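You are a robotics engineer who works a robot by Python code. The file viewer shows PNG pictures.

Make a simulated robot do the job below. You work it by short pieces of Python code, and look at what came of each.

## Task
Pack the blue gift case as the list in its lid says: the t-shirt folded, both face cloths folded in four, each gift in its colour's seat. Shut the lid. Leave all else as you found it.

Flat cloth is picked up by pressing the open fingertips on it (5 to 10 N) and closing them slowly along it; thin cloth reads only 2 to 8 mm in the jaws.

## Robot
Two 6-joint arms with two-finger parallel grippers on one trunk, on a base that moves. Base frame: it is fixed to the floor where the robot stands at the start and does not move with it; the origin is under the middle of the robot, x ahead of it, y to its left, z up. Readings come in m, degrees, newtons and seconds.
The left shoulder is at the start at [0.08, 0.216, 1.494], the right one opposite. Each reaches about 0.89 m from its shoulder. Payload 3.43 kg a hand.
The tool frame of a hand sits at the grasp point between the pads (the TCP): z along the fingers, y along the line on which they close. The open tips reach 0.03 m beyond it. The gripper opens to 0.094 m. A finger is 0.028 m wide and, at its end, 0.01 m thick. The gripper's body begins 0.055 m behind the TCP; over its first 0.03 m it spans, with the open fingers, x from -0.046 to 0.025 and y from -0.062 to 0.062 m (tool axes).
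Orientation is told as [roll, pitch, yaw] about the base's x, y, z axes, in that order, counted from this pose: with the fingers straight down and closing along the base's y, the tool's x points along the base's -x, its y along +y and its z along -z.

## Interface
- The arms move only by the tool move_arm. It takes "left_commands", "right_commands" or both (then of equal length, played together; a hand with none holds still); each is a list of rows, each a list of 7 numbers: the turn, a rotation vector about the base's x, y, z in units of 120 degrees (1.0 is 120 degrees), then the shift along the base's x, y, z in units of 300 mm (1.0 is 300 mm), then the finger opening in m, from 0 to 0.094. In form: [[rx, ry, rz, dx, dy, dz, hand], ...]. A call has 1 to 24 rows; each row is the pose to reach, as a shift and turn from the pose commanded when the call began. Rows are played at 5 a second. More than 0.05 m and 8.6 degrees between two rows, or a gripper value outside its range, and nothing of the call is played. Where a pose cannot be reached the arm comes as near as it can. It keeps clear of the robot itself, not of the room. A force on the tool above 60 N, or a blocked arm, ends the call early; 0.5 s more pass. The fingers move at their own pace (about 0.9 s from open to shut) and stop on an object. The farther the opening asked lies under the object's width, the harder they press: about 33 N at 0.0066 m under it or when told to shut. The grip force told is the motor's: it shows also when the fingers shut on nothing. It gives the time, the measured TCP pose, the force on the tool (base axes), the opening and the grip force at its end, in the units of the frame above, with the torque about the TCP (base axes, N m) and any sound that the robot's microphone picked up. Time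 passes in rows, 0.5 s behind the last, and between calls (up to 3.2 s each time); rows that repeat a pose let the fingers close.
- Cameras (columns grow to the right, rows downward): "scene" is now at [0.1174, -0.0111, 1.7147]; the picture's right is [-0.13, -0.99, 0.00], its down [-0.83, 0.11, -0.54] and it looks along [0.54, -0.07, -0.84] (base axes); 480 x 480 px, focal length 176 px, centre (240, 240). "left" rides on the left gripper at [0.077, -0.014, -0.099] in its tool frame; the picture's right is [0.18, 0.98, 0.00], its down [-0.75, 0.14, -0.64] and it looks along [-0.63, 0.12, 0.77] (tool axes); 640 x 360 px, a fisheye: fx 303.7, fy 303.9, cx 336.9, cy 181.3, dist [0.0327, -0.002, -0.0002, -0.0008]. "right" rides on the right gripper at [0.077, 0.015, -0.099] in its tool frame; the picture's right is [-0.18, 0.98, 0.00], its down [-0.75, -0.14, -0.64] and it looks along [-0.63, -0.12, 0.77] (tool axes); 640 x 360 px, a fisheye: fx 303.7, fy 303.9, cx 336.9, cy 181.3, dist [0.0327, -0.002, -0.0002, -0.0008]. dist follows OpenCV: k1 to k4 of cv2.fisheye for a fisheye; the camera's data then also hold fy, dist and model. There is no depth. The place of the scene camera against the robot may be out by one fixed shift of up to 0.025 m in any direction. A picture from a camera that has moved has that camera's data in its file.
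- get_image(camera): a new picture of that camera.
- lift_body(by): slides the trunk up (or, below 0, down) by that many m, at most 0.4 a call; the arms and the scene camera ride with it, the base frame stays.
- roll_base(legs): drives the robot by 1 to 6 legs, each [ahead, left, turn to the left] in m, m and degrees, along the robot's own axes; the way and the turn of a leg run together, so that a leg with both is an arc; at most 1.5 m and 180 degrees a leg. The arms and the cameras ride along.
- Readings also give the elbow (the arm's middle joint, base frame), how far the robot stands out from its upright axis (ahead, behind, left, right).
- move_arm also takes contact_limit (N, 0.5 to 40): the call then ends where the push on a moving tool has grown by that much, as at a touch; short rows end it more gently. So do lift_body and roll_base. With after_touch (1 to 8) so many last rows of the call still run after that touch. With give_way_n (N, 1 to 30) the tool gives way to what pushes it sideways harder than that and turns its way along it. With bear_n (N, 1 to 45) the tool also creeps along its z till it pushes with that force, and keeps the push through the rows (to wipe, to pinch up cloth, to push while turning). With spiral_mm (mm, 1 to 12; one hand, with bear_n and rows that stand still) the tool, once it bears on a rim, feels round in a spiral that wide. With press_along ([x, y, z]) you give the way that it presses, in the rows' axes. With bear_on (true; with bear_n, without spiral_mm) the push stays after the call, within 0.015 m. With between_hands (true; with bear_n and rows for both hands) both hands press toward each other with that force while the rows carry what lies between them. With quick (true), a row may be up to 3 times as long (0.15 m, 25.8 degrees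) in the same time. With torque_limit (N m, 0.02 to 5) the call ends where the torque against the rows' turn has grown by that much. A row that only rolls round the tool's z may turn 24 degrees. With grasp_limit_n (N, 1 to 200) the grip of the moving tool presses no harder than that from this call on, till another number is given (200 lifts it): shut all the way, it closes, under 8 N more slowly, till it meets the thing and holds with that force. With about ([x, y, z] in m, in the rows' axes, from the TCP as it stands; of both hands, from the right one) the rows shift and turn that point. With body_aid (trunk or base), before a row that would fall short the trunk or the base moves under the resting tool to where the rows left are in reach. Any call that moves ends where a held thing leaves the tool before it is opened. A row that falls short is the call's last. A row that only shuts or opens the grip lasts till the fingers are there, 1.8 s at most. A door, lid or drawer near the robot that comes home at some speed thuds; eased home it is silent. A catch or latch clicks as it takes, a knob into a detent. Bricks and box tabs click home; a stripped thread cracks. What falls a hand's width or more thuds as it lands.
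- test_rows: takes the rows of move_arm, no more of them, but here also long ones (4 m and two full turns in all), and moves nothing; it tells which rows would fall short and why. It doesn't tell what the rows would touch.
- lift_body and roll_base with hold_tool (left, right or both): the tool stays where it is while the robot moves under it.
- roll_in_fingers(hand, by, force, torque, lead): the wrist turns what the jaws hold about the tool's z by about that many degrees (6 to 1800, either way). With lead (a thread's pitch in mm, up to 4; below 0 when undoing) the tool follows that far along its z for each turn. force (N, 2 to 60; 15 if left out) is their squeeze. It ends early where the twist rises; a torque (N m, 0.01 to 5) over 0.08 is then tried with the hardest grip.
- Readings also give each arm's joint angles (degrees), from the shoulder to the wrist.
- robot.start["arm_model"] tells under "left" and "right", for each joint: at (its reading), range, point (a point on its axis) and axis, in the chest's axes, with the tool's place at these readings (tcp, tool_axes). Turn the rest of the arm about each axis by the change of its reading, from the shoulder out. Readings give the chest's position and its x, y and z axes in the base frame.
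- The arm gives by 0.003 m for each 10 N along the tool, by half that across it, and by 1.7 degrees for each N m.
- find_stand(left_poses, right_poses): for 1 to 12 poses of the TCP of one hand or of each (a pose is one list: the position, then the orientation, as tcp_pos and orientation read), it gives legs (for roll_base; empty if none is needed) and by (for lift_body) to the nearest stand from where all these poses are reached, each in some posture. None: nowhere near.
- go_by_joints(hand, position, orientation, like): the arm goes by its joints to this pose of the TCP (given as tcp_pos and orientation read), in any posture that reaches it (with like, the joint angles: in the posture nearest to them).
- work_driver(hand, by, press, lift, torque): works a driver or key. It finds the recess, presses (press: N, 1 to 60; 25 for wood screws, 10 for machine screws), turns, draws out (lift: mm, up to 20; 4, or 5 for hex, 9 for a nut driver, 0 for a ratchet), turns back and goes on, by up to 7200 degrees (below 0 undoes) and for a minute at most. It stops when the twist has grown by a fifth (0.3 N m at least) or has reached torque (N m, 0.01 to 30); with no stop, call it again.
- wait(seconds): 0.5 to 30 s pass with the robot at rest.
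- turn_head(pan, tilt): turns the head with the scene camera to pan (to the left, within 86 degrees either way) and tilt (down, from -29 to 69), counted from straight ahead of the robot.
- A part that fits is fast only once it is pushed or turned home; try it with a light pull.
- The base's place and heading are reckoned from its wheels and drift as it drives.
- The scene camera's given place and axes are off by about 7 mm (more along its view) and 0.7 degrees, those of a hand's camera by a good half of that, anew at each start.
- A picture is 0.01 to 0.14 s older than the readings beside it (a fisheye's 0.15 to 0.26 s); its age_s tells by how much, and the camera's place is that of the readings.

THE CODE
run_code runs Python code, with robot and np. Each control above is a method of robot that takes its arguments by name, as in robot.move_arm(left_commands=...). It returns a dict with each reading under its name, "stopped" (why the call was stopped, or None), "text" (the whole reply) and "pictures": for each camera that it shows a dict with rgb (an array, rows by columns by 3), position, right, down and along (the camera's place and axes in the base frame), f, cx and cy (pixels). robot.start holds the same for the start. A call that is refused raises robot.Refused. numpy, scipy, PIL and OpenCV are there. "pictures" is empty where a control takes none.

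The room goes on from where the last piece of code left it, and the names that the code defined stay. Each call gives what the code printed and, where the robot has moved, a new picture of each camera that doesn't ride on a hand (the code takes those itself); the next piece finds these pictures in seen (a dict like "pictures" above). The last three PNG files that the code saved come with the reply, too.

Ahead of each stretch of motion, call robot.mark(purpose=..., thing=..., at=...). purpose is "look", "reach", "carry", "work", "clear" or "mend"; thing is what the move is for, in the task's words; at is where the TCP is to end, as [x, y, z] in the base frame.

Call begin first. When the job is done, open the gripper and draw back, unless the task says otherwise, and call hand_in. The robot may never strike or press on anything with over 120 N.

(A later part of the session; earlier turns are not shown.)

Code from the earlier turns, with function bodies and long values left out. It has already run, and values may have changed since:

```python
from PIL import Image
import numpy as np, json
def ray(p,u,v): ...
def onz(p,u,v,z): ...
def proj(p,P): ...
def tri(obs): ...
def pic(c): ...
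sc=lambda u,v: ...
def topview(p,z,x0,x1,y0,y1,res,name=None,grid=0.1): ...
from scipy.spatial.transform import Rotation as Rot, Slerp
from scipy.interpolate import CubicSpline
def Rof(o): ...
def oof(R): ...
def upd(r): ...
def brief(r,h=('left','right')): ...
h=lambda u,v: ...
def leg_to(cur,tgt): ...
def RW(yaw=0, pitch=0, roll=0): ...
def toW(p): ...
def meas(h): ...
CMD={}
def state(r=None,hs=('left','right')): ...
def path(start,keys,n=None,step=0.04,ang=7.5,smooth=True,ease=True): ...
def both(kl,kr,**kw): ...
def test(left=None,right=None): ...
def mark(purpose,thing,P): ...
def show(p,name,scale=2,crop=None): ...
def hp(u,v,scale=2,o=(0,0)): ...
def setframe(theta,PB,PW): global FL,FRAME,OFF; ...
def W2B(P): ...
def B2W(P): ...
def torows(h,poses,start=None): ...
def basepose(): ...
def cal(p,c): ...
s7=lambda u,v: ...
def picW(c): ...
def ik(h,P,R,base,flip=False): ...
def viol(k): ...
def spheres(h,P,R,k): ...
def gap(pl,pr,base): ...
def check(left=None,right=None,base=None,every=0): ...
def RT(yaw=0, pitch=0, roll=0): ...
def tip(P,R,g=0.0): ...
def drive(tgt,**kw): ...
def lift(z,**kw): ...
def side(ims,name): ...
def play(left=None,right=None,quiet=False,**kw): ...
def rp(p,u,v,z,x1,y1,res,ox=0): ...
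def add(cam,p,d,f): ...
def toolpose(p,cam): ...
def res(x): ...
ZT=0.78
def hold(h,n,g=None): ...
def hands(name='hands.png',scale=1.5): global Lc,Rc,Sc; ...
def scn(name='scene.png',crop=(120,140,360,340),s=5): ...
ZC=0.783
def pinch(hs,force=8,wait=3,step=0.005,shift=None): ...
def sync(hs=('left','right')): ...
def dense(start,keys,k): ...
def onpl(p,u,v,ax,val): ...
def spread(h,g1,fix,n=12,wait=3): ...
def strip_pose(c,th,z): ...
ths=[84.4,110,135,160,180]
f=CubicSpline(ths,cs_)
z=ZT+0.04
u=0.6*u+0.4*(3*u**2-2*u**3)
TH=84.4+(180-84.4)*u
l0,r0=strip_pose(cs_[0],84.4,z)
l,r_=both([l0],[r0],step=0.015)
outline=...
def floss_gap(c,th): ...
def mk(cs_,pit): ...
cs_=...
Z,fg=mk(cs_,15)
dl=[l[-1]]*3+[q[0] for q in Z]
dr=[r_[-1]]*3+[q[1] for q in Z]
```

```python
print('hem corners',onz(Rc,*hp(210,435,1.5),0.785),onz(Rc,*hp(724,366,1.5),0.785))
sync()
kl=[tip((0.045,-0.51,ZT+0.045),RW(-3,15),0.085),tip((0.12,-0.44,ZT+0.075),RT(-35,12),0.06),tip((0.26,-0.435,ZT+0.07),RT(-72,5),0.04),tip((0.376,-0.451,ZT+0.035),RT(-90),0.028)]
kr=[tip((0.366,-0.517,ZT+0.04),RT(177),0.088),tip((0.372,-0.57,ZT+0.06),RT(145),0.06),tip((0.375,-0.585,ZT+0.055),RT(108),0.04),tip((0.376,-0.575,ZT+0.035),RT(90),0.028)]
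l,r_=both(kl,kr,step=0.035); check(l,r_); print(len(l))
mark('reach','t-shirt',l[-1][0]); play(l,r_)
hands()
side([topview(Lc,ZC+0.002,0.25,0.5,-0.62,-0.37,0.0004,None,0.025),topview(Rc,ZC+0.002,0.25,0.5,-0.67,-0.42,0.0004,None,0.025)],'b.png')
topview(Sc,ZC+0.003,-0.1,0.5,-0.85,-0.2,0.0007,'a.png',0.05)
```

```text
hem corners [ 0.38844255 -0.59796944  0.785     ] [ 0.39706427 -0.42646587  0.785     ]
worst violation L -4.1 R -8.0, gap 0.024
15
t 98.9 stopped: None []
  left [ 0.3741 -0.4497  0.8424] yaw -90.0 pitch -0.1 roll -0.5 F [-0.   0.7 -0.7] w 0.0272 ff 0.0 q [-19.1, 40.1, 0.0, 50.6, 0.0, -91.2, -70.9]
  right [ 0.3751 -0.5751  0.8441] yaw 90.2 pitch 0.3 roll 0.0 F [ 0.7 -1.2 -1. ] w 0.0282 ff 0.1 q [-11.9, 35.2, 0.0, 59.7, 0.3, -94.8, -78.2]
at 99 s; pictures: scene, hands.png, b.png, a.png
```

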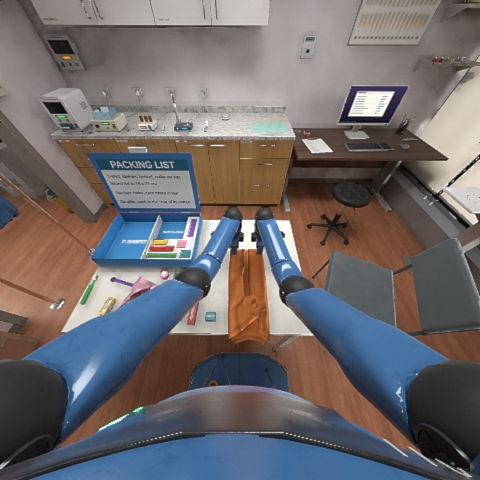

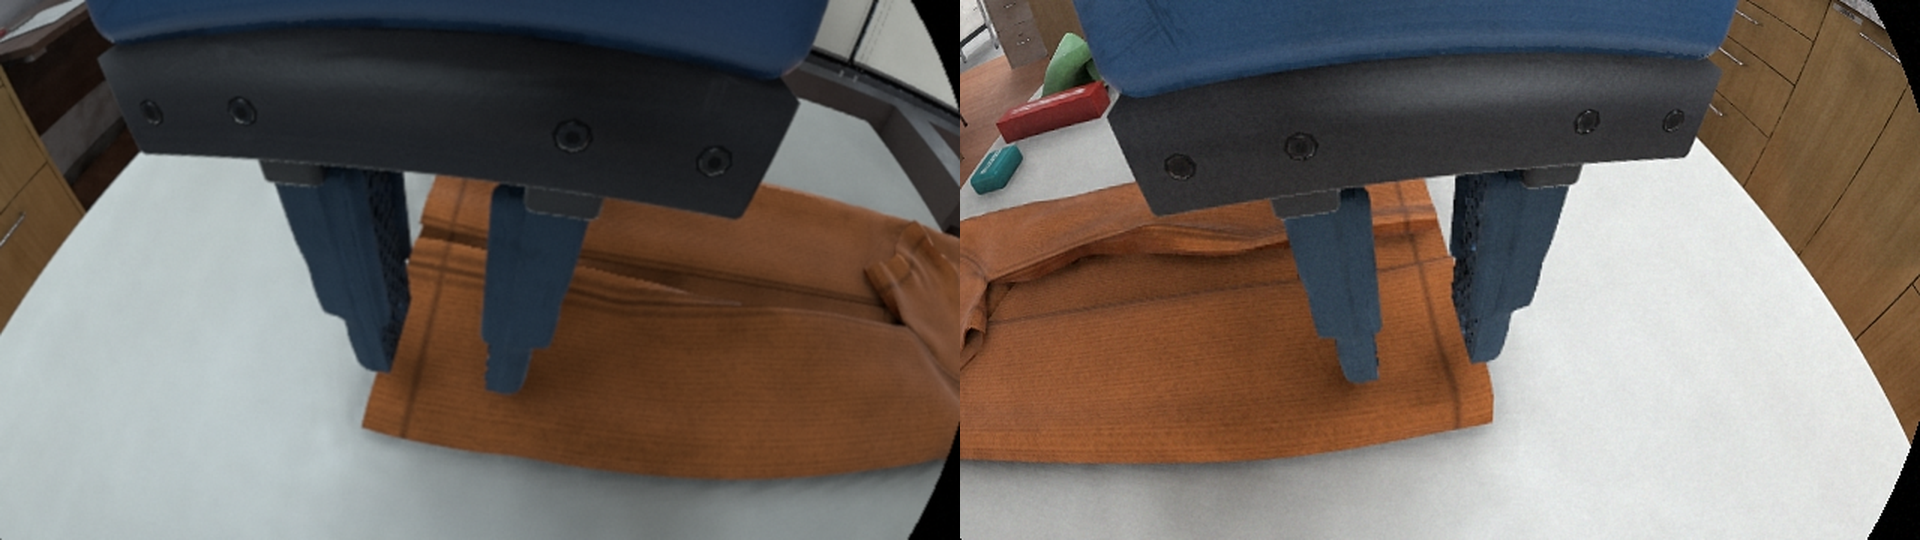

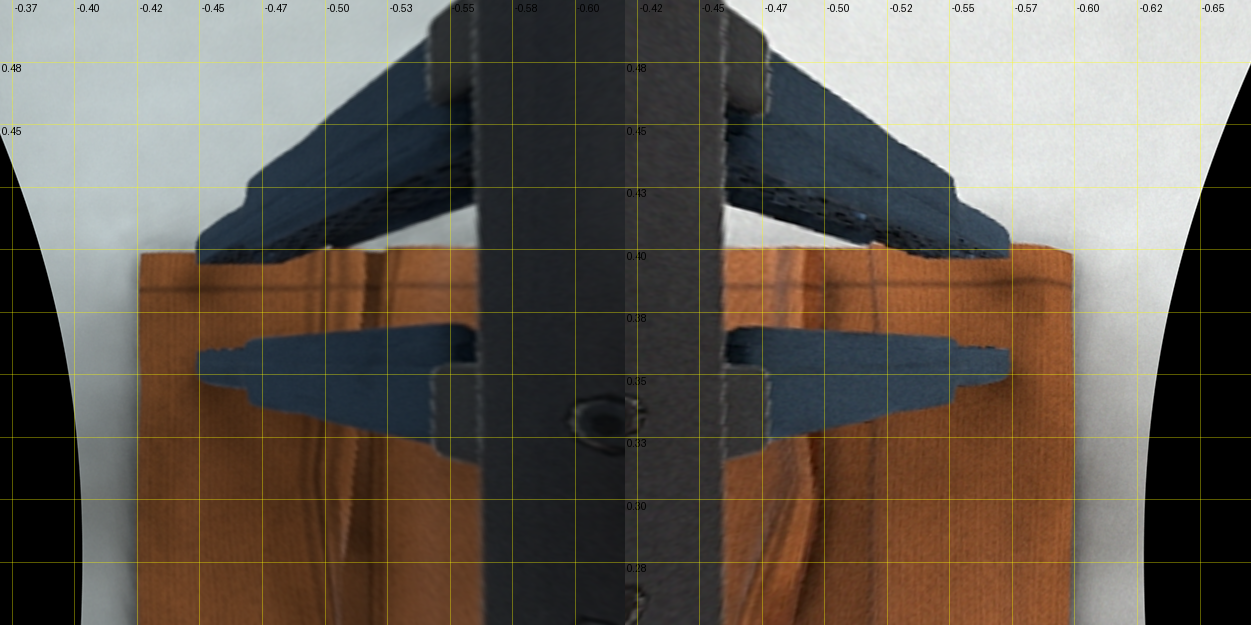

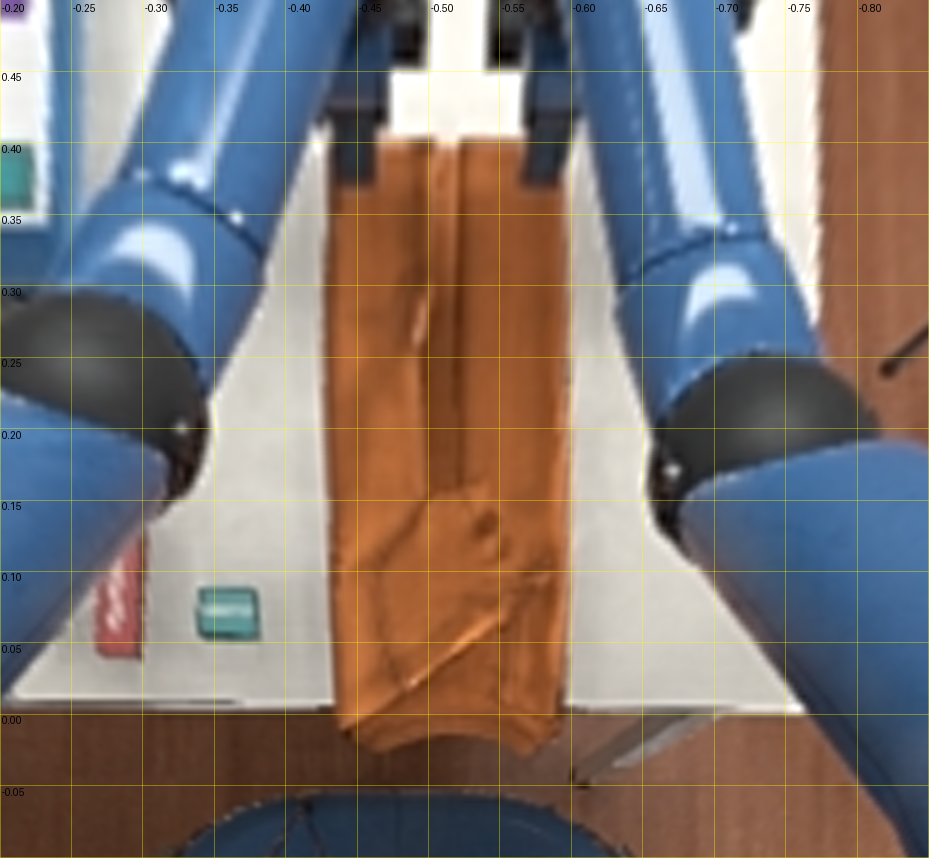

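```python
sync()
PL=np.array([0.377,-0.45,ZT+0.039]); PR=np.array([0.377,-0.575,ZT+0.039])
l,r_=both([(PL,RT(-90),0.028)],[(PR,RT(90),0.028)],step=0.013)
mark('reach','t-shirt',PL); play(l,r_)
r=pinch(['left','right'],force=9,shift={'left':[-0.01,0,0],'right':[-0.01,0,0]})
hands(); side([Image.fromarray(p['rgb']).rotate(180).crop((220,200,400,320)).resize((900,600),Image.LANCZOS) for p in(Lc,Rc)],'b.png')
```

```text
t 99.8 stopped: None []
  left [ 0.377  -0.4498  0.8191] yaw -90.0 pitch -0.1 roll -0.1 F [-0.5  1.   0.1] w 0.0272 ff 0.2 q [-19.1, 41.3, 0.0, 44.1, -0.1, -85.5, -70.9]
  right [ 0.3772 -0.5751  0.819 ] yaw 89.7 pitch 0.3 roll -0.3 F [ 0.5 -1.6 -0.4] w 0.0282 ff 0.1 q [-11.9, 35.7, 0.0, 54.2, 0.2, -89.5, -77.8]
t 101.7 stopped: None []
  left [ 0.3686 -0.4502  0.8146] yaw -89.9 pitch 0.1 roll 0.6 F [2.3 0.8 9.4] w 0.0072 ff 15.0 q [-19.4, 39.1, 0.0, 47.0, -0.1, -85.6, -70.6]
  right [ 0.3684 -0.5747  0.8147] yaw 89.7 pitch -0.0 roll -1.0 F [ 2.4 -1.6 10.1] w 0.0068 ff 15.5 q [-12.2, 33.8, 0.0, 56.5, -0.2, -89.4, -77.4]
at 102 s; pictures: scene, hands.png, b.png
```

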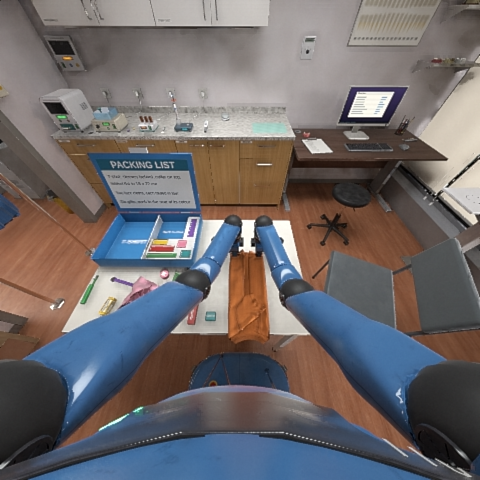

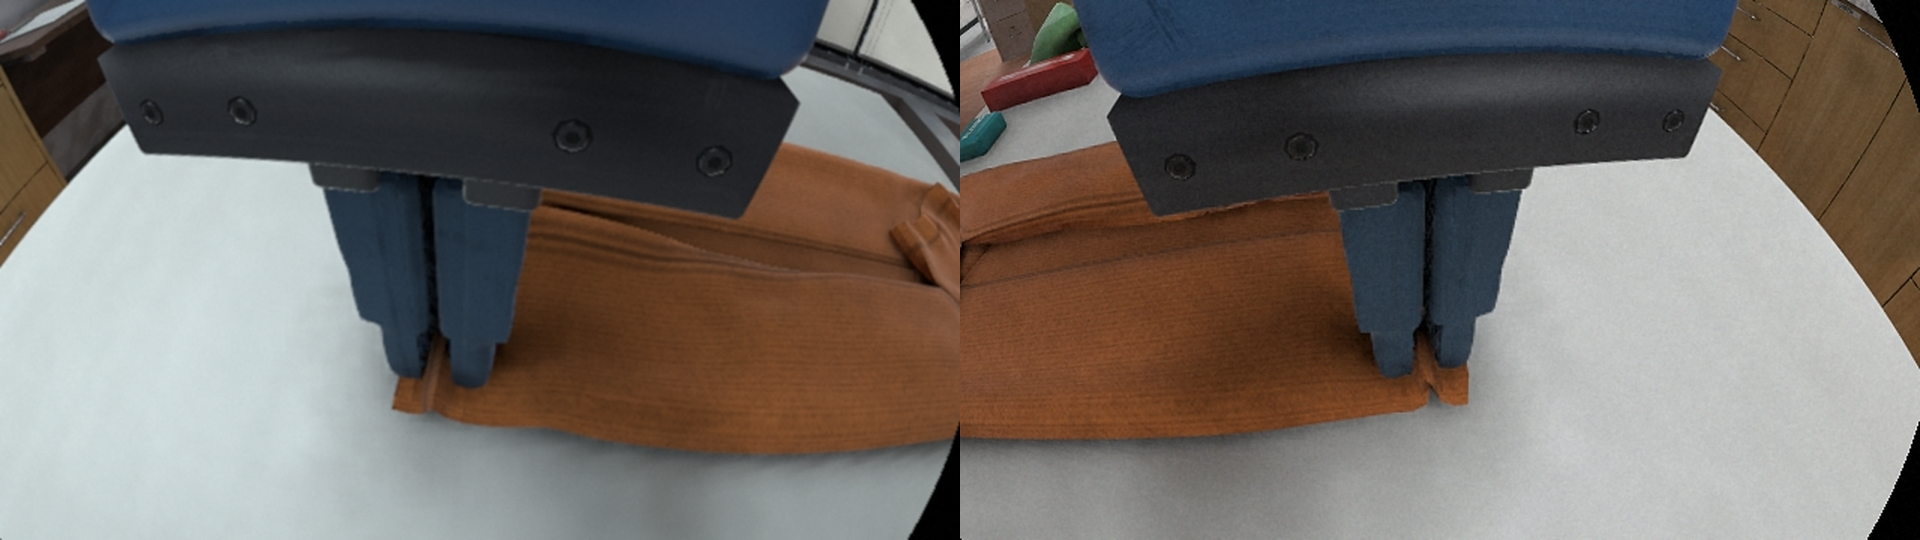

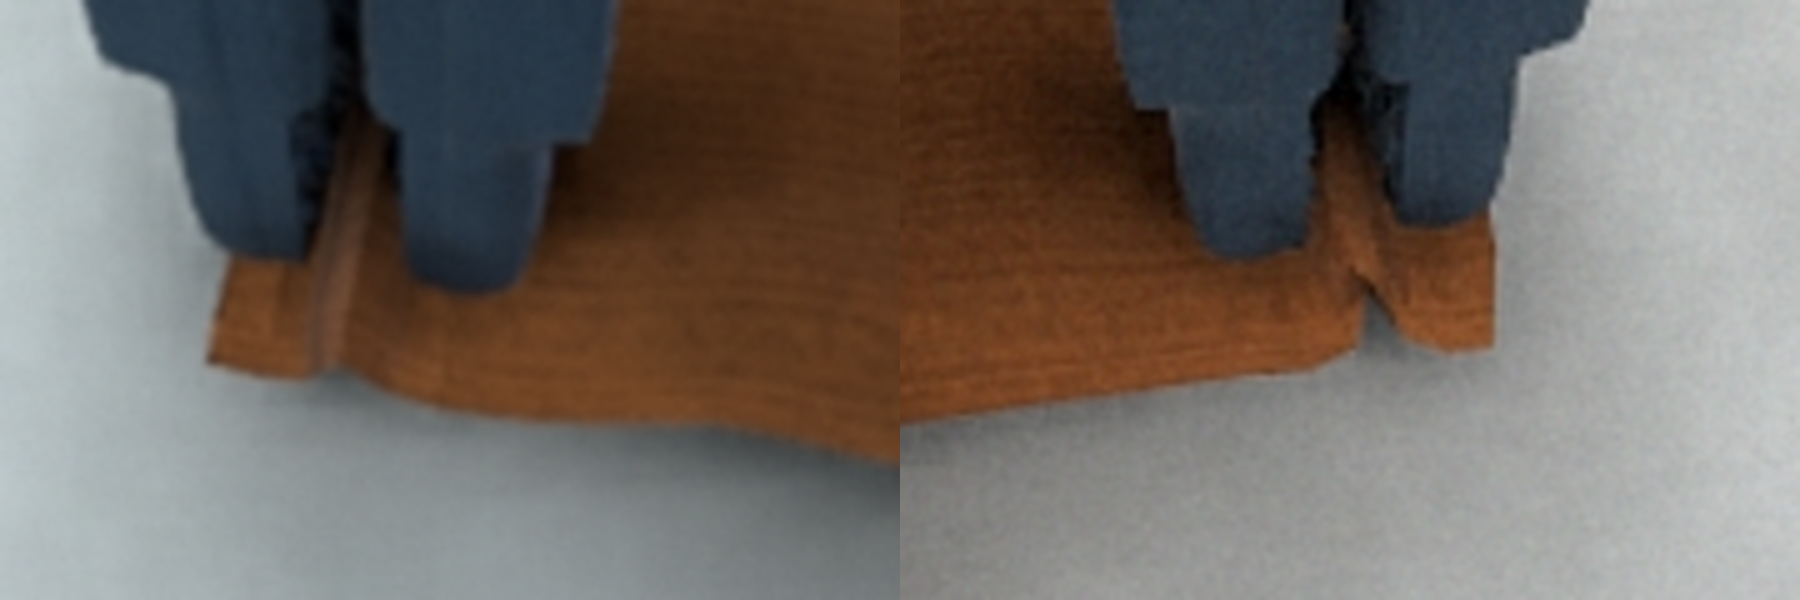

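```python
sync()
def tshift(l,r_,dx,dz=0,dy=0):
    f=lambda ps:[(p+np.array([dx,dy,dz]),R,g) for p,R,g in ps] if ps else None
    return test(f(l),f(r_))
def Rh(h,toe,pitch):   # jaws closing upright, camera outward, fingers pointing ahead and toed in
    sg=1 if h=='left' else -1
    return Rot.from_euler('z',-sg*toe,degrees=True).as_matrix()@RT(-90*sg,pitch)
for back in(0.13,0.17):
  for toe,pit in((0,85),(15,80),(20,70)):
    l=[tip((0.2,-0.45,ZT+0.1),RT(-90,25)),tip((0.01,-0.45,ZT+0.03),RT(-90,30)),tip((-0.04,-0.45,ZT+0.03),Rh('left',toe,60),0.05),tip((-0.04,-0.45,ZT),Rh('left',toe,pit),0.07)]
    r_=[tip((0.2,-0.575,ZT+0.1),RT(90,25)),tip((0.01,-0.575,ZT+0.03),RT(90,30)),tip((-0.04,-0.575,ZT+0.03),Rh('right',toe,60),0.05),tip((-0.04,-0.575,ZT),Rh('right',toe,pit),0.07)]
    print(back,toe,pit,tshift(l,r_,back)[:330])
```

```text
0.13 0 85 left hand would fall short: row 3, 4 (row 3: the arm would meet the robot's body; short by 0.021 m and 10.0 degrees; no clear posture reaches the last pose from here; it does with the base -0.1 m ahead and 0.0 to the left; it does with the tool turned by [3.0, 0.0, -30.0] degrees about the base axes; with body_aid the robot look
0.13 15 80 left hand would fall short: row 3, 4 (row 3: the arm would meet the robot's body; short by 0.006 m and 3.0 degrees; no clear posture reaches the last pose from here; it does with the base -0.071 m ahead and 0.071 to the left; it does with the tool turned by [3.0, -1.0, -15.0] degrees about the base axes; with body_aid the robot 
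0.13 20 70 left hand would fall short: row 4 (row 4: the arm would meet the robot's body; short by 0.021 m and 6.0 degrees; no clear posture reaches the last pose from here; it does with the base -0.071 m ahead and 0.071 to the left; it does with the tool turned by [-6.0, -14.0, 0.0] degrees about the base axes; with body_aid the robot loo
0.17 0 85 left hand would fall short: row 4 (row 4: the arm would meet the robot's body; short by 0.043 m and 26.0 degrees; no clear posture reaches the last pose from here; it does with the base -0.1 m ahead and 0.0 to the left; it does with the tool turned by [1.0, 0.0, -15.0] degrees about the base axes; with body_aid the robot looks f
0.17 15 80 every row is in reach
0.17 20 70 right hand would fall short: row 4 (row 4: the arm can't take that pose from this posture; short by 0.007 m and 2.0 degrees; another posture of the arm reaches the last pose; with body_aid the robot looks for a place from which the rows are in reach)
at 102 s; pictures: scene
```

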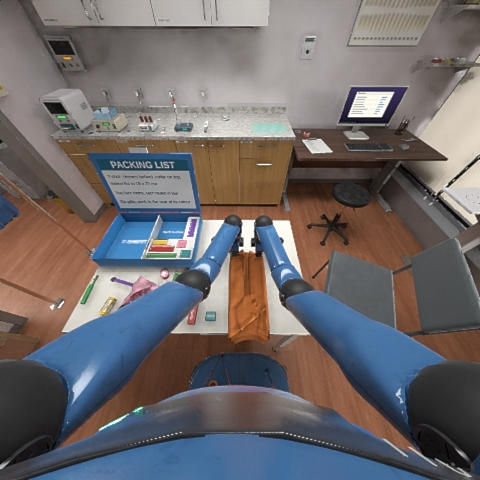

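```python
key=[(0.358,0.035,4),(0.325,0.085,10),(0.278,0.118,16)]
l=dense(CMD['left'],[tip((x,-0.45,ZT+z),RT(-90,p)) for x,z,p in key],3); r_=dense(CMD['right'],[tip((x,-0.575,ZT+z),RT(90,p)) for x,z,p in key],3)
check(l,r_); mark('work','t-shirt',[0.0,-0.45,0.83]); play(l,r_)
Sa=picW('scene')
b=basepose(); drive([b[0]-0.18,b[1],b[2]]); state()
hands(); 
side([topview(Sa,ZT,-0.1,0.65,-0.85,0.3,0.0014,None,0.05),topview(Sc,ZT,-0.1,0.65,-0.85,0.3,0.0014,None,0.05)],'a.png')
```

```text
worst violation L -7.6 R -6.7, gap 0.025
t 104.1 stopped: None []
  left [ 0.2674 -0.4494  0.9247] yaw -89.9 pitch -0.4 roll 15.5 F [-2.6 -2.3  0.5] w 0.0046 ff 33.6 q [-26.4, 15.9, 0.0, 104.0, -7.5, -106.1, -66.5]
  right [ 0.2684 -0.5759  0.924 ] yaw 90.1 pitch 0.3 roll -15.2 F [-0.3 -1.9 -1.3] w 0.0062 ff 14.1 q [-16.5, 12.1, 0.0, 109.4, -4.2, -106.7, -75.2]
leg [-0.18  0.    0.  ] None base [-0.436 -0.476 -0.051  1.334] [0.55, 0.38, 0.38, 0.36]
  left [ 0.084  -0.4501  0.9251] yaw -90.0 pitch -0.4 roll 15.6 F [-1.4  0.4  0.6] w 0.0042 ff 33.2 q [-26.4, 16.0, 0.0, 103.9, -7.5, -106.0, -66.6]
  right [ 0.0839 -0.5764  0.9243] yaw 90.0 pitch 0.3 roll -15.3 F [-0.2 -0.2 -1.6] w 0.0062 ff 14.2 q [-16.6, 12.1, 0.0, 109.4, -4.2, -106.7, -75.2]
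at 106 s; pictures: scene, hands.png, a.png
```

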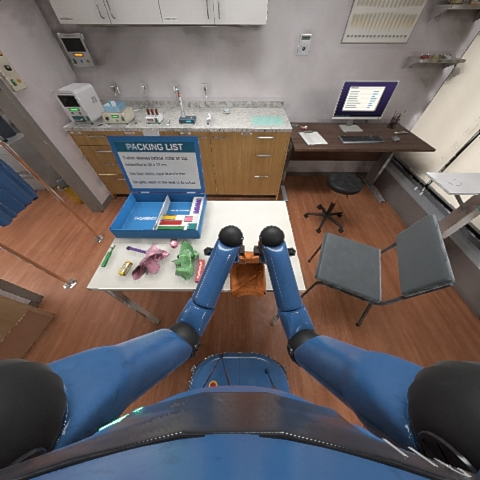

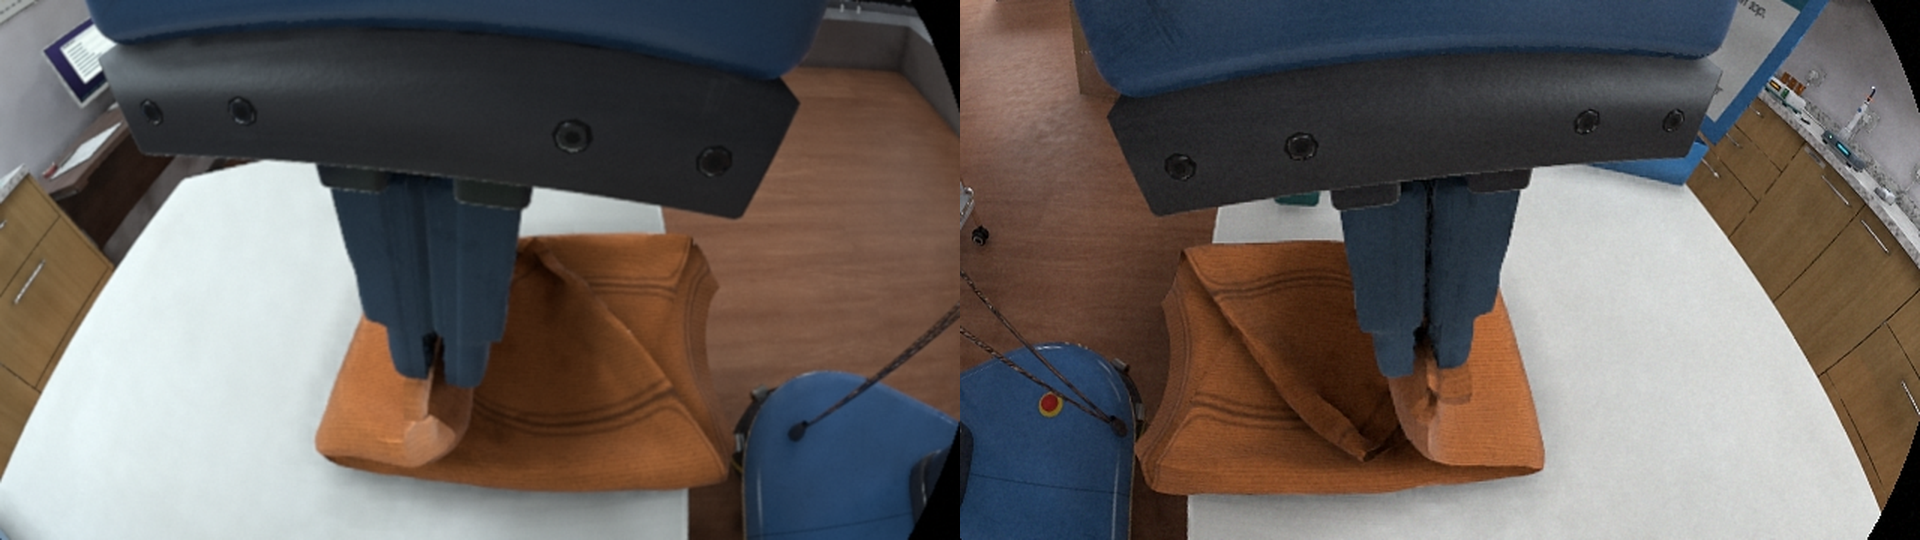

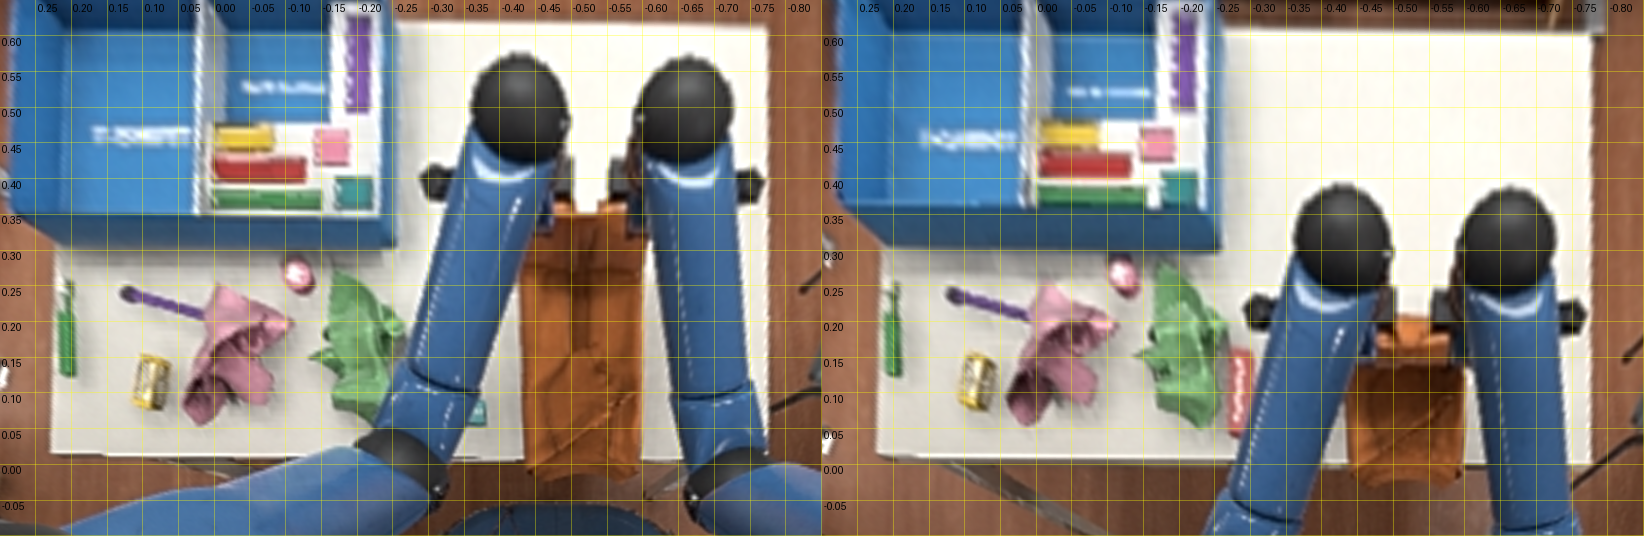

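```python
print('edge',onz(Lc,*hp(663,215,1.5),ZT),onz(Lc,*hp(688,520,1.5),ZT),onz(Rc,*hp(255,230,1.5),ZT),onz(Rc,*hp(228,520,1.5),ZT))
print('shoulder L',tri([(Lc,*hp(728,478,1.5)),(Rc,*hp(224,251,1.5))]),'shoulder R',tri([(Lc,*hp(693,238,1.5)),(Rc,*hp(193,490,1.5))]))
print('neck L',tri([(Lc,*hp(729,432,1.5)),(Rc,*hp(202,304,1.5))]),'neck R',tri([(Lc,*hp(719,288,1.5)),(Rc,*hp(177,443,1.5))]))
print('fold',onz(Lc,*hp(317,445,1.5),0.787),onz(Rc,*hp(584,465,1.5),0.787))
key=[(0.06,0.085,22),(0.03,0.05,28),(0.012,0.026,32)]
l=dense(CMD['left'],[tip((x,-0.45,ZT+z),RT(-90,p)) for x,z,p in key],3); r_=dense(CMD['right'],[tip((x,-0.575,ZT+z),RT(90,p)) for x,z,p in key],3)
check(l,r_); mark('work','t-shirt',l[-1][0]); play(l,r_)
hands()
print('fold',np.round(Lc['position'],3),np.round(Rc['position'],3))
side([topview(Lc,0.79,-0.1,0.25,-0.62,-0.37,0.0005,None,0.025),topview(Rc,0.79,-0.1,0.25,-0.67,-0.42,0.0005,None,0.025)],'b.png')
```

```text
edge [-4.17221756e-04 -6.23710863e-01  7.80000000e-01] [ 0.00193751 -0.420742    0.78      ] [ 0.00483539 -0.4133117   0.78      ] [ 0.00223902 -0.60928709  0.78      ]
shoulder L (array([-0.0152, -0.4393,  0.7854]), array([0.0019, 0.0019])) shoulder R (array([-0.0159, -0.5956,  0.7844]), array([0.0011, 0.0011]))
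neck L (array([-0.0258, -0.47  ,  0.7663]), array([0.0007, 0.0007])) neck R (array([-0.0308, -0.5657,  0.7685]), array([0.0012, 0.0012]))
fold [ 0.20337147 -0.44202004  0.787     ] [ 0.19565535 -0.59931343  0.787     ]
worst violation L -10.0 R -9.6, gap 0.025
t 108.6 stopped: None []
  left [-0.0036 -0.4499  0.8312] yaw -90.0 pitch -0.1 roll 32.1 F [ 0.5 -0.1  1.7] w 0.004 ff 32.5 q [-38.0, -7.4, 0.0, 110.3, -19.7, -77.4, -52.0]
  right [-0.0037 -0.5751  0.8311] yaw 90.1 pitch -0.1 roll -32.0 F [-0.5 -1.4 -1. ] w 0.005 ff 33.7 q [-25.7, -13.5, 0.0, 115.9, -13.8, -73.5, -64.0]
fold [-0.065 -0.381  0.9  ] [-0.069 -0.651  0.907]
at 109 s; pictures: scene, hands.png, b.png
```

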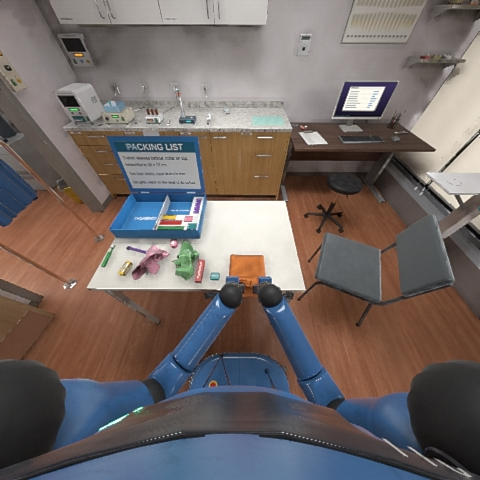

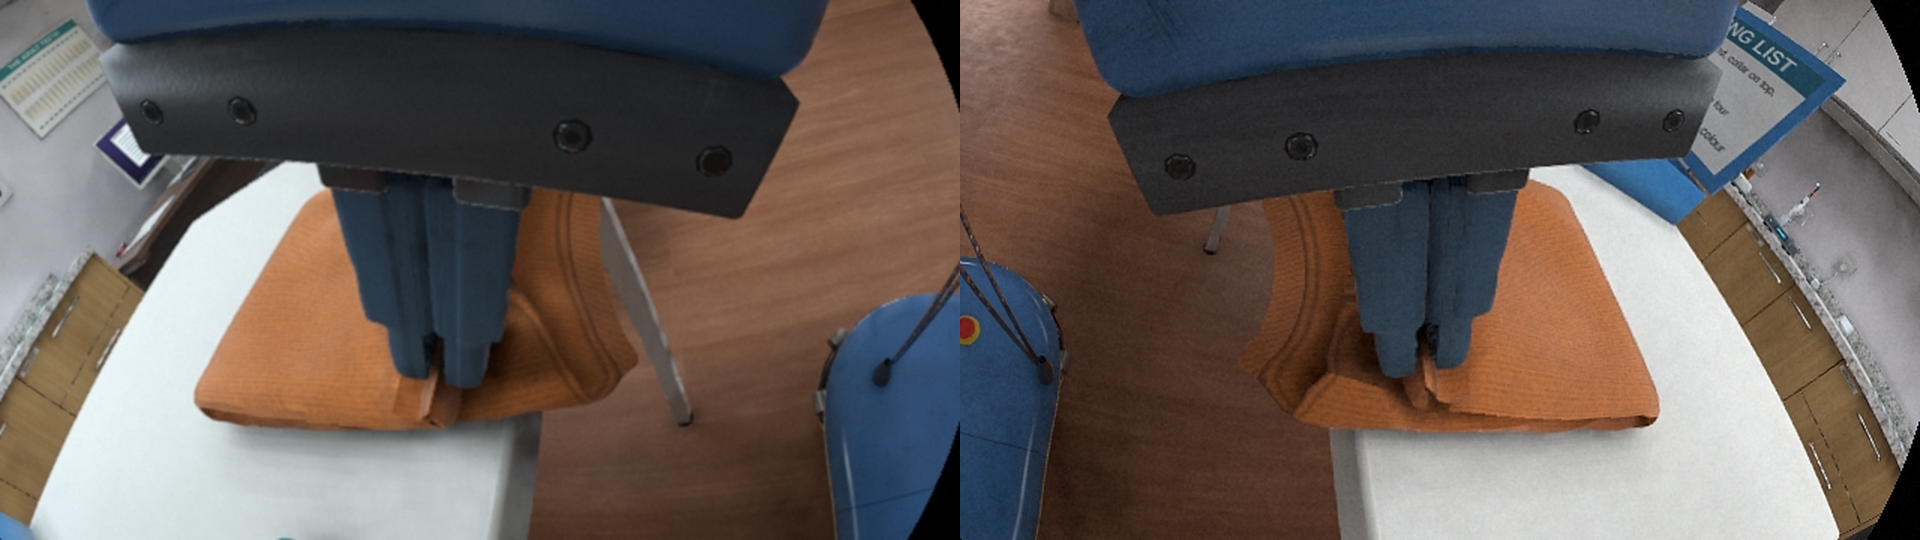

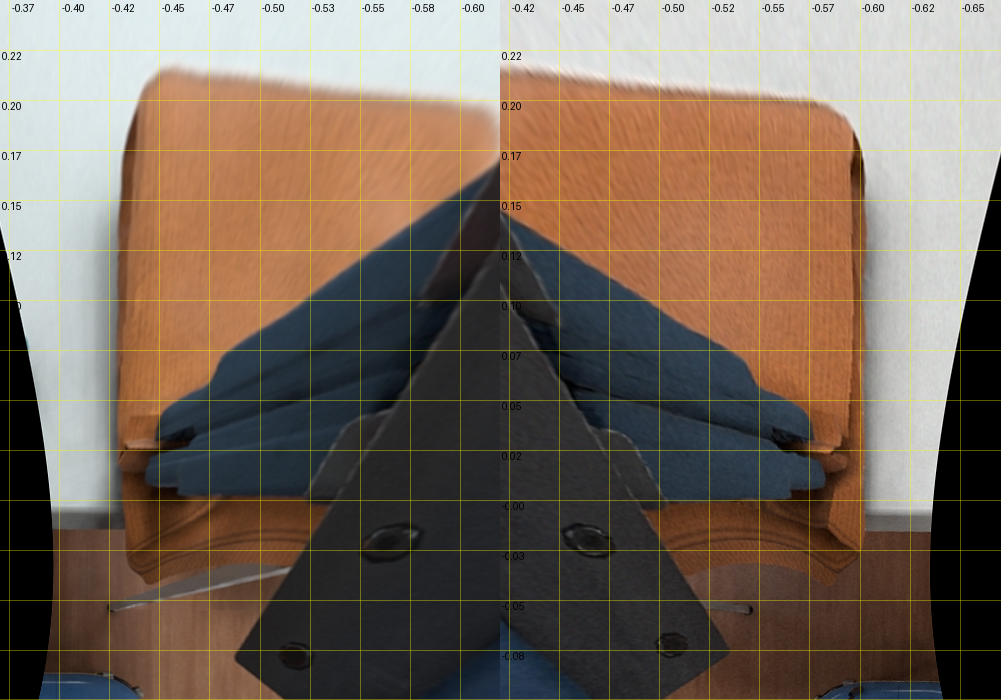

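```python
print('fold',onpl(Lc,*hp(200,405,1.5),1,-0.43).round(3),onpl(Rc,*hp(697,420,1.5),1,-0.598).round(3))
def two(key,yl=-0.453,yr=-0.573,k=2):
    return (dense(CMD['left'],[tip((x,yl,ZT+z),Rh('left',t,p),g) for x,z,t,p,g in key],k),dense(CMD['right'],[tip((x,yr,ZT+z),Rh('right',t,p),g) for x,z,t,p,g in key],k))
l,r_=two([(0.003,0.023,0,36,0),(-0.005,0.02,0,42,0)],-0.45,-0.575)
op=lambda ps,g,n:[(ps[-1][0],ps[-1][1],g)]*n
l+=op(l,0.022,2); r_+=op(r_,0.022,2)
key=[(-0.016,0.021,2,48,0.026),(-0.036,0.018,6,58,0.036),(-0.055,0.012,11,69,0.055),(-0.062,0.003,15,80,0.08)]
l+=dense(l[-1],[tip((x,-0.455,ZT+z),Rh('left',t,p),g) for x,z,t,p,g in key],2); r_+=dense(r_[-1],[tip((x,-0.575,ZT+z),Rh('right',t,p),g) for x,z,t,p,g in key],2)
check(l,r_,every=3); print(test(l,r_))
```

```text
fold [ 0.152 -0.43   0.809] [ 0.184 -0.598  0.789]
0 [-0.01 -0.45  0.83] [-39.  -9. 111.  22. -75.  50.] 0.449 | [-0.01 -0.57  0.83] [-27. -15. 116. -15. -71. -62.] 0.424 gap 0.025 el z 0.97 0.98
3 [-0.03 -0.45  0.82] [-44. -14. 110.  31. -67.  41.] 0.45 | [-0.03 -0.57  0.82] [-31. -21. 116. -24. -60. -53.] 0.425 gap 0.025 el z 0.97 0.98
6 [-0.03 -0.45  0.82] [-47. -15. 110.  34. -65.  38.] 0.451 | [-0.03 -0.58  0.82] [-32. -23. 116. -26. -56. -51.] 0.425 gap 0.027 el z 0.97 0.99
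9 [-0.06 -0.45  0.81] [-55. -22. 108.  53. -53.  20.] 0.463 | [-0.06 -0.58  0.81] [-38. -31. 113. -47. -38. -31.] 0.44 gap 0.045 el z 0.98 1.00
12 [-0.09 -0.45  0.8 ] [-62. -26.  96.  87. -47. -13.] 0.51 | [-0.09 -0.58  0.8 ] [ -41.  -35.  100.   77.  -28. -157.] 0.494 gap 0.072 el z 0.99 1.01
13 [-0.09 -0.45  0.79] [-63. -25.  90. -81. -48. 155.] 0.533 | [-0.09 -0.58  0.79] [ -39.  -33.   94.   54.  -30. -136.] 0.518 gap 0.081 el z 0.99 1.01
worst violation L -12.7 R -10.9, gap 0.025
left hand would fall short: row 14 (row 14: the arm would meet the robot's body; short by 0.008 m and 5.0 degrees; no clear posture reaches the last pose from here; it does with the base -0.071 m ahead and 0.071 to the left; it does with the tool turned by [-5.0, -14.0, 0.0] degrees about the base axes; with body_aid the robot looks for a place from which the rows are in reach)
at 110 s; pictures: scene
```

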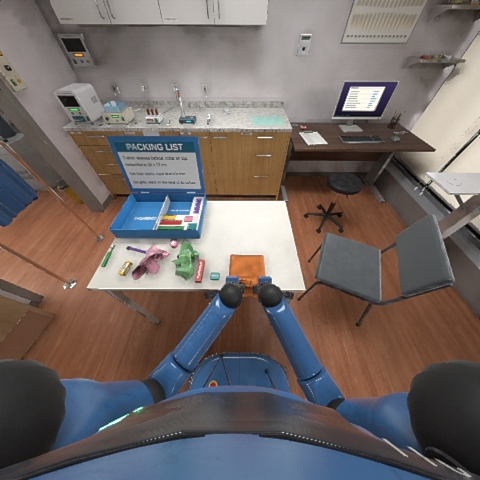

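```python
l,r_=two([(0.003,0.023,0,36,0),(-0.005,0.02,0,42,0)],-0.45,-0.575)
l+=op(l,0.022,2); r_+=op(r_,0.022,2)
key=[(-0.016,0.021,3,48,0.026),(-0.036,0.018,8,58,0.036),(-0.049,0.012,14,68,0.055),(-0.047,0.004,18,77,0.08)]
l+=dense(l[-1],[tip((x,-0.455,ZT+z),Rh('left',t,p),g) for x,z,t,p,g in key],2); r_+=dense(r_[-1],[tip((x,-0.575,ZT+z),Rh('right',t*0.8,p),g) for x,z,t,p,g in key],2)
mark('work','t-shirt',l[-1][0]); play(l,r_)
hands(); scn(crop=(200,230,300,330),s=8)
```

```text
t 113.6 stopped: None []
  left [-0.074  -0.4456  0.79  ] yaw -108.1 pitch 0.1 roll 77.1 F [-1.  -1.2 -0.8] w 0.08 ff 0.1 q [-53.5, -26.0, 0.0, 93.4, -100.0, -35.0, 21.3]
  right [-0.0749 -0.582   0.7903] yaw 104.5 pitch 0.1 roll -76.9 F [-2.4 -3.3 -1.7] w 0.0798 ff 0.1 q [-34.4, -32.6, 0.0, 96.7, -120.7, -22.6, 37.5]
at 114 s; pictures: scene, hands.png, scene.png
```

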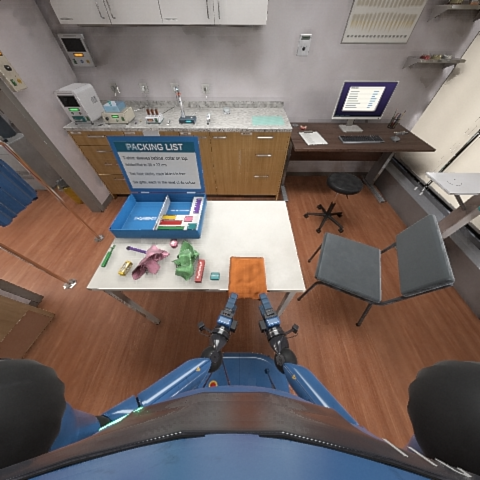

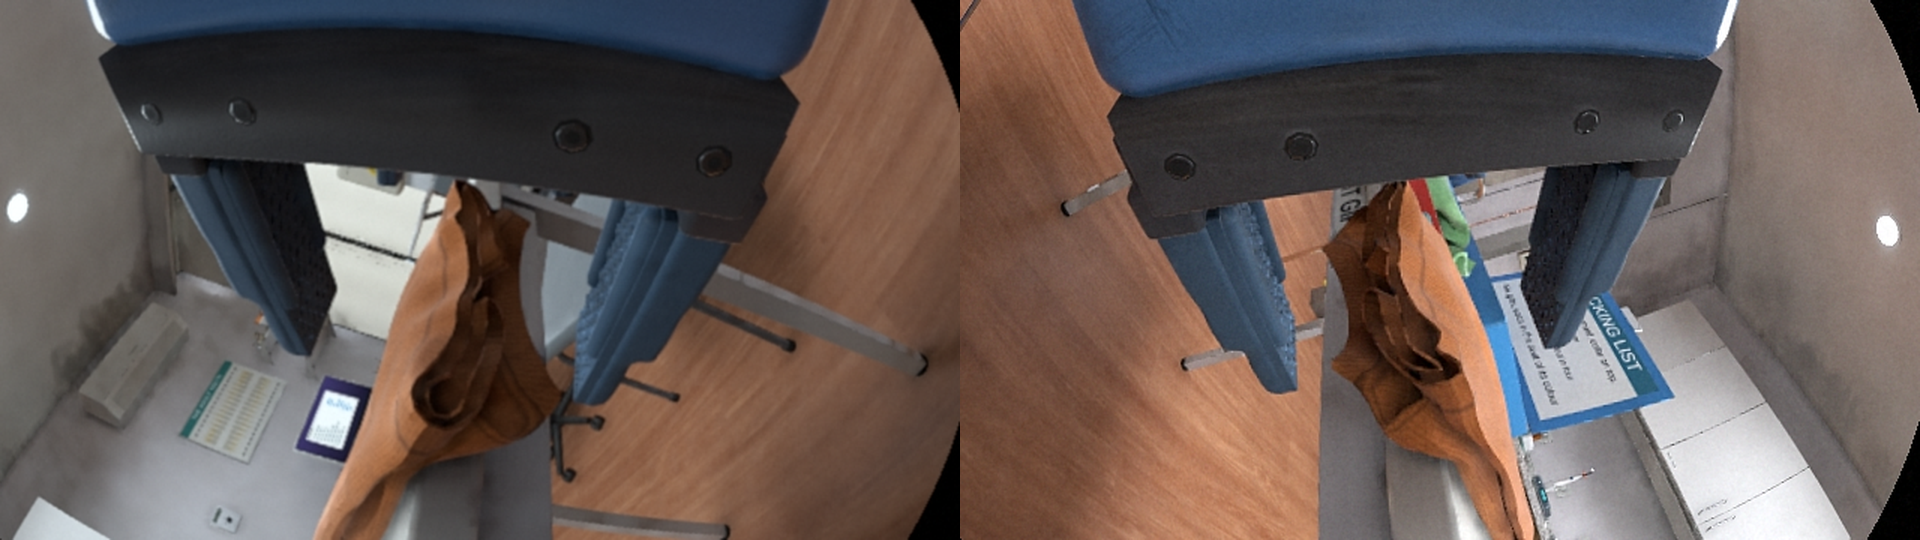

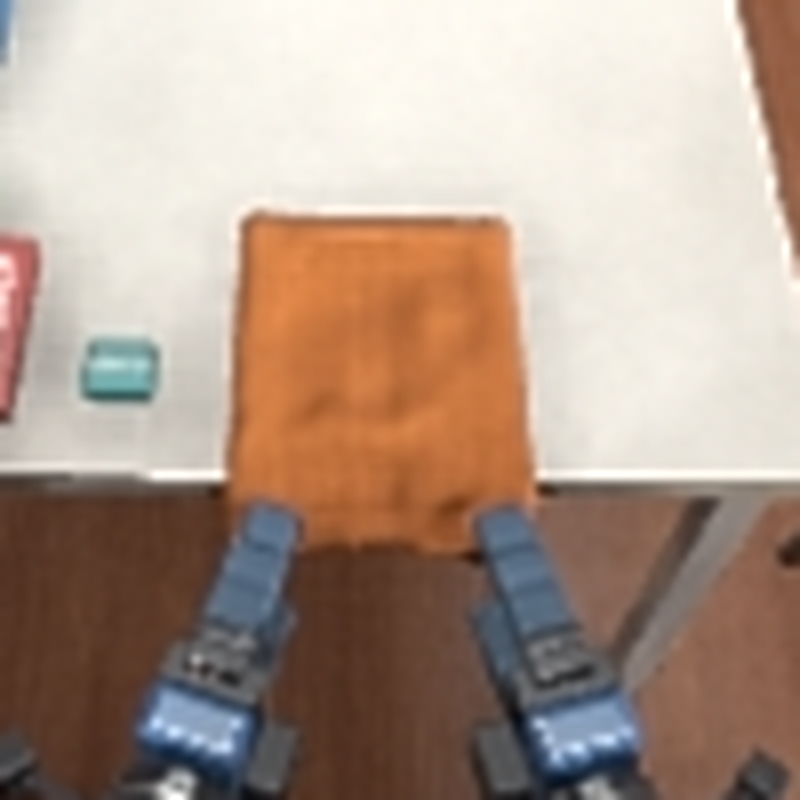

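```python
sync()
l=dense(CMD['left'],[tip((-0.025,-0.457,ZT+0.004),Rh('left',16,79),0.075),tip((-0.007,-0.459,ZT+0.005),Rh('left',13,80),0.06)],2)
r_=dense(CMD['right'],[tip((-0.025,-0.575,ZT+0.004),Rh('right',13,79),0.075),tip((-0.007,-0.575,ZT+0.005),Rh('right',11,80),0.06)],2)
for g in(0.045,0.03,0.016,0,0): l+=op(l,g,1); r_+=op(r_,g,1)
mark('reach','t-shirt',l[-1][0]); play(l,r_)
hands(); scn(crop=(200,230,300,330),s=8)
```

```text
t 117.5 stopped: None []
  left [-0.0362 -0.4526  0.7912] yaw -102.8 pitch 0.0 roll 79.8 F [-0.9 -1.   0.6] w 0.0088 ff 32.7 q [-50.3, -20.0, 0.0, 87.9, -102.3, -37.8, 23.1]
  right [-0.0359 -0.5807  0.7907] yaw 100.9 pitch -0.0 roll -80.3 F [-2.9 -2.3 -0.6] w 0.0086 ff 32.4 q [-31.0, -26.8, 0.0, 91.5, -125.7, -24.6, 41.9]
at 118 s; pictures: scene, hands.png, scene.png
```

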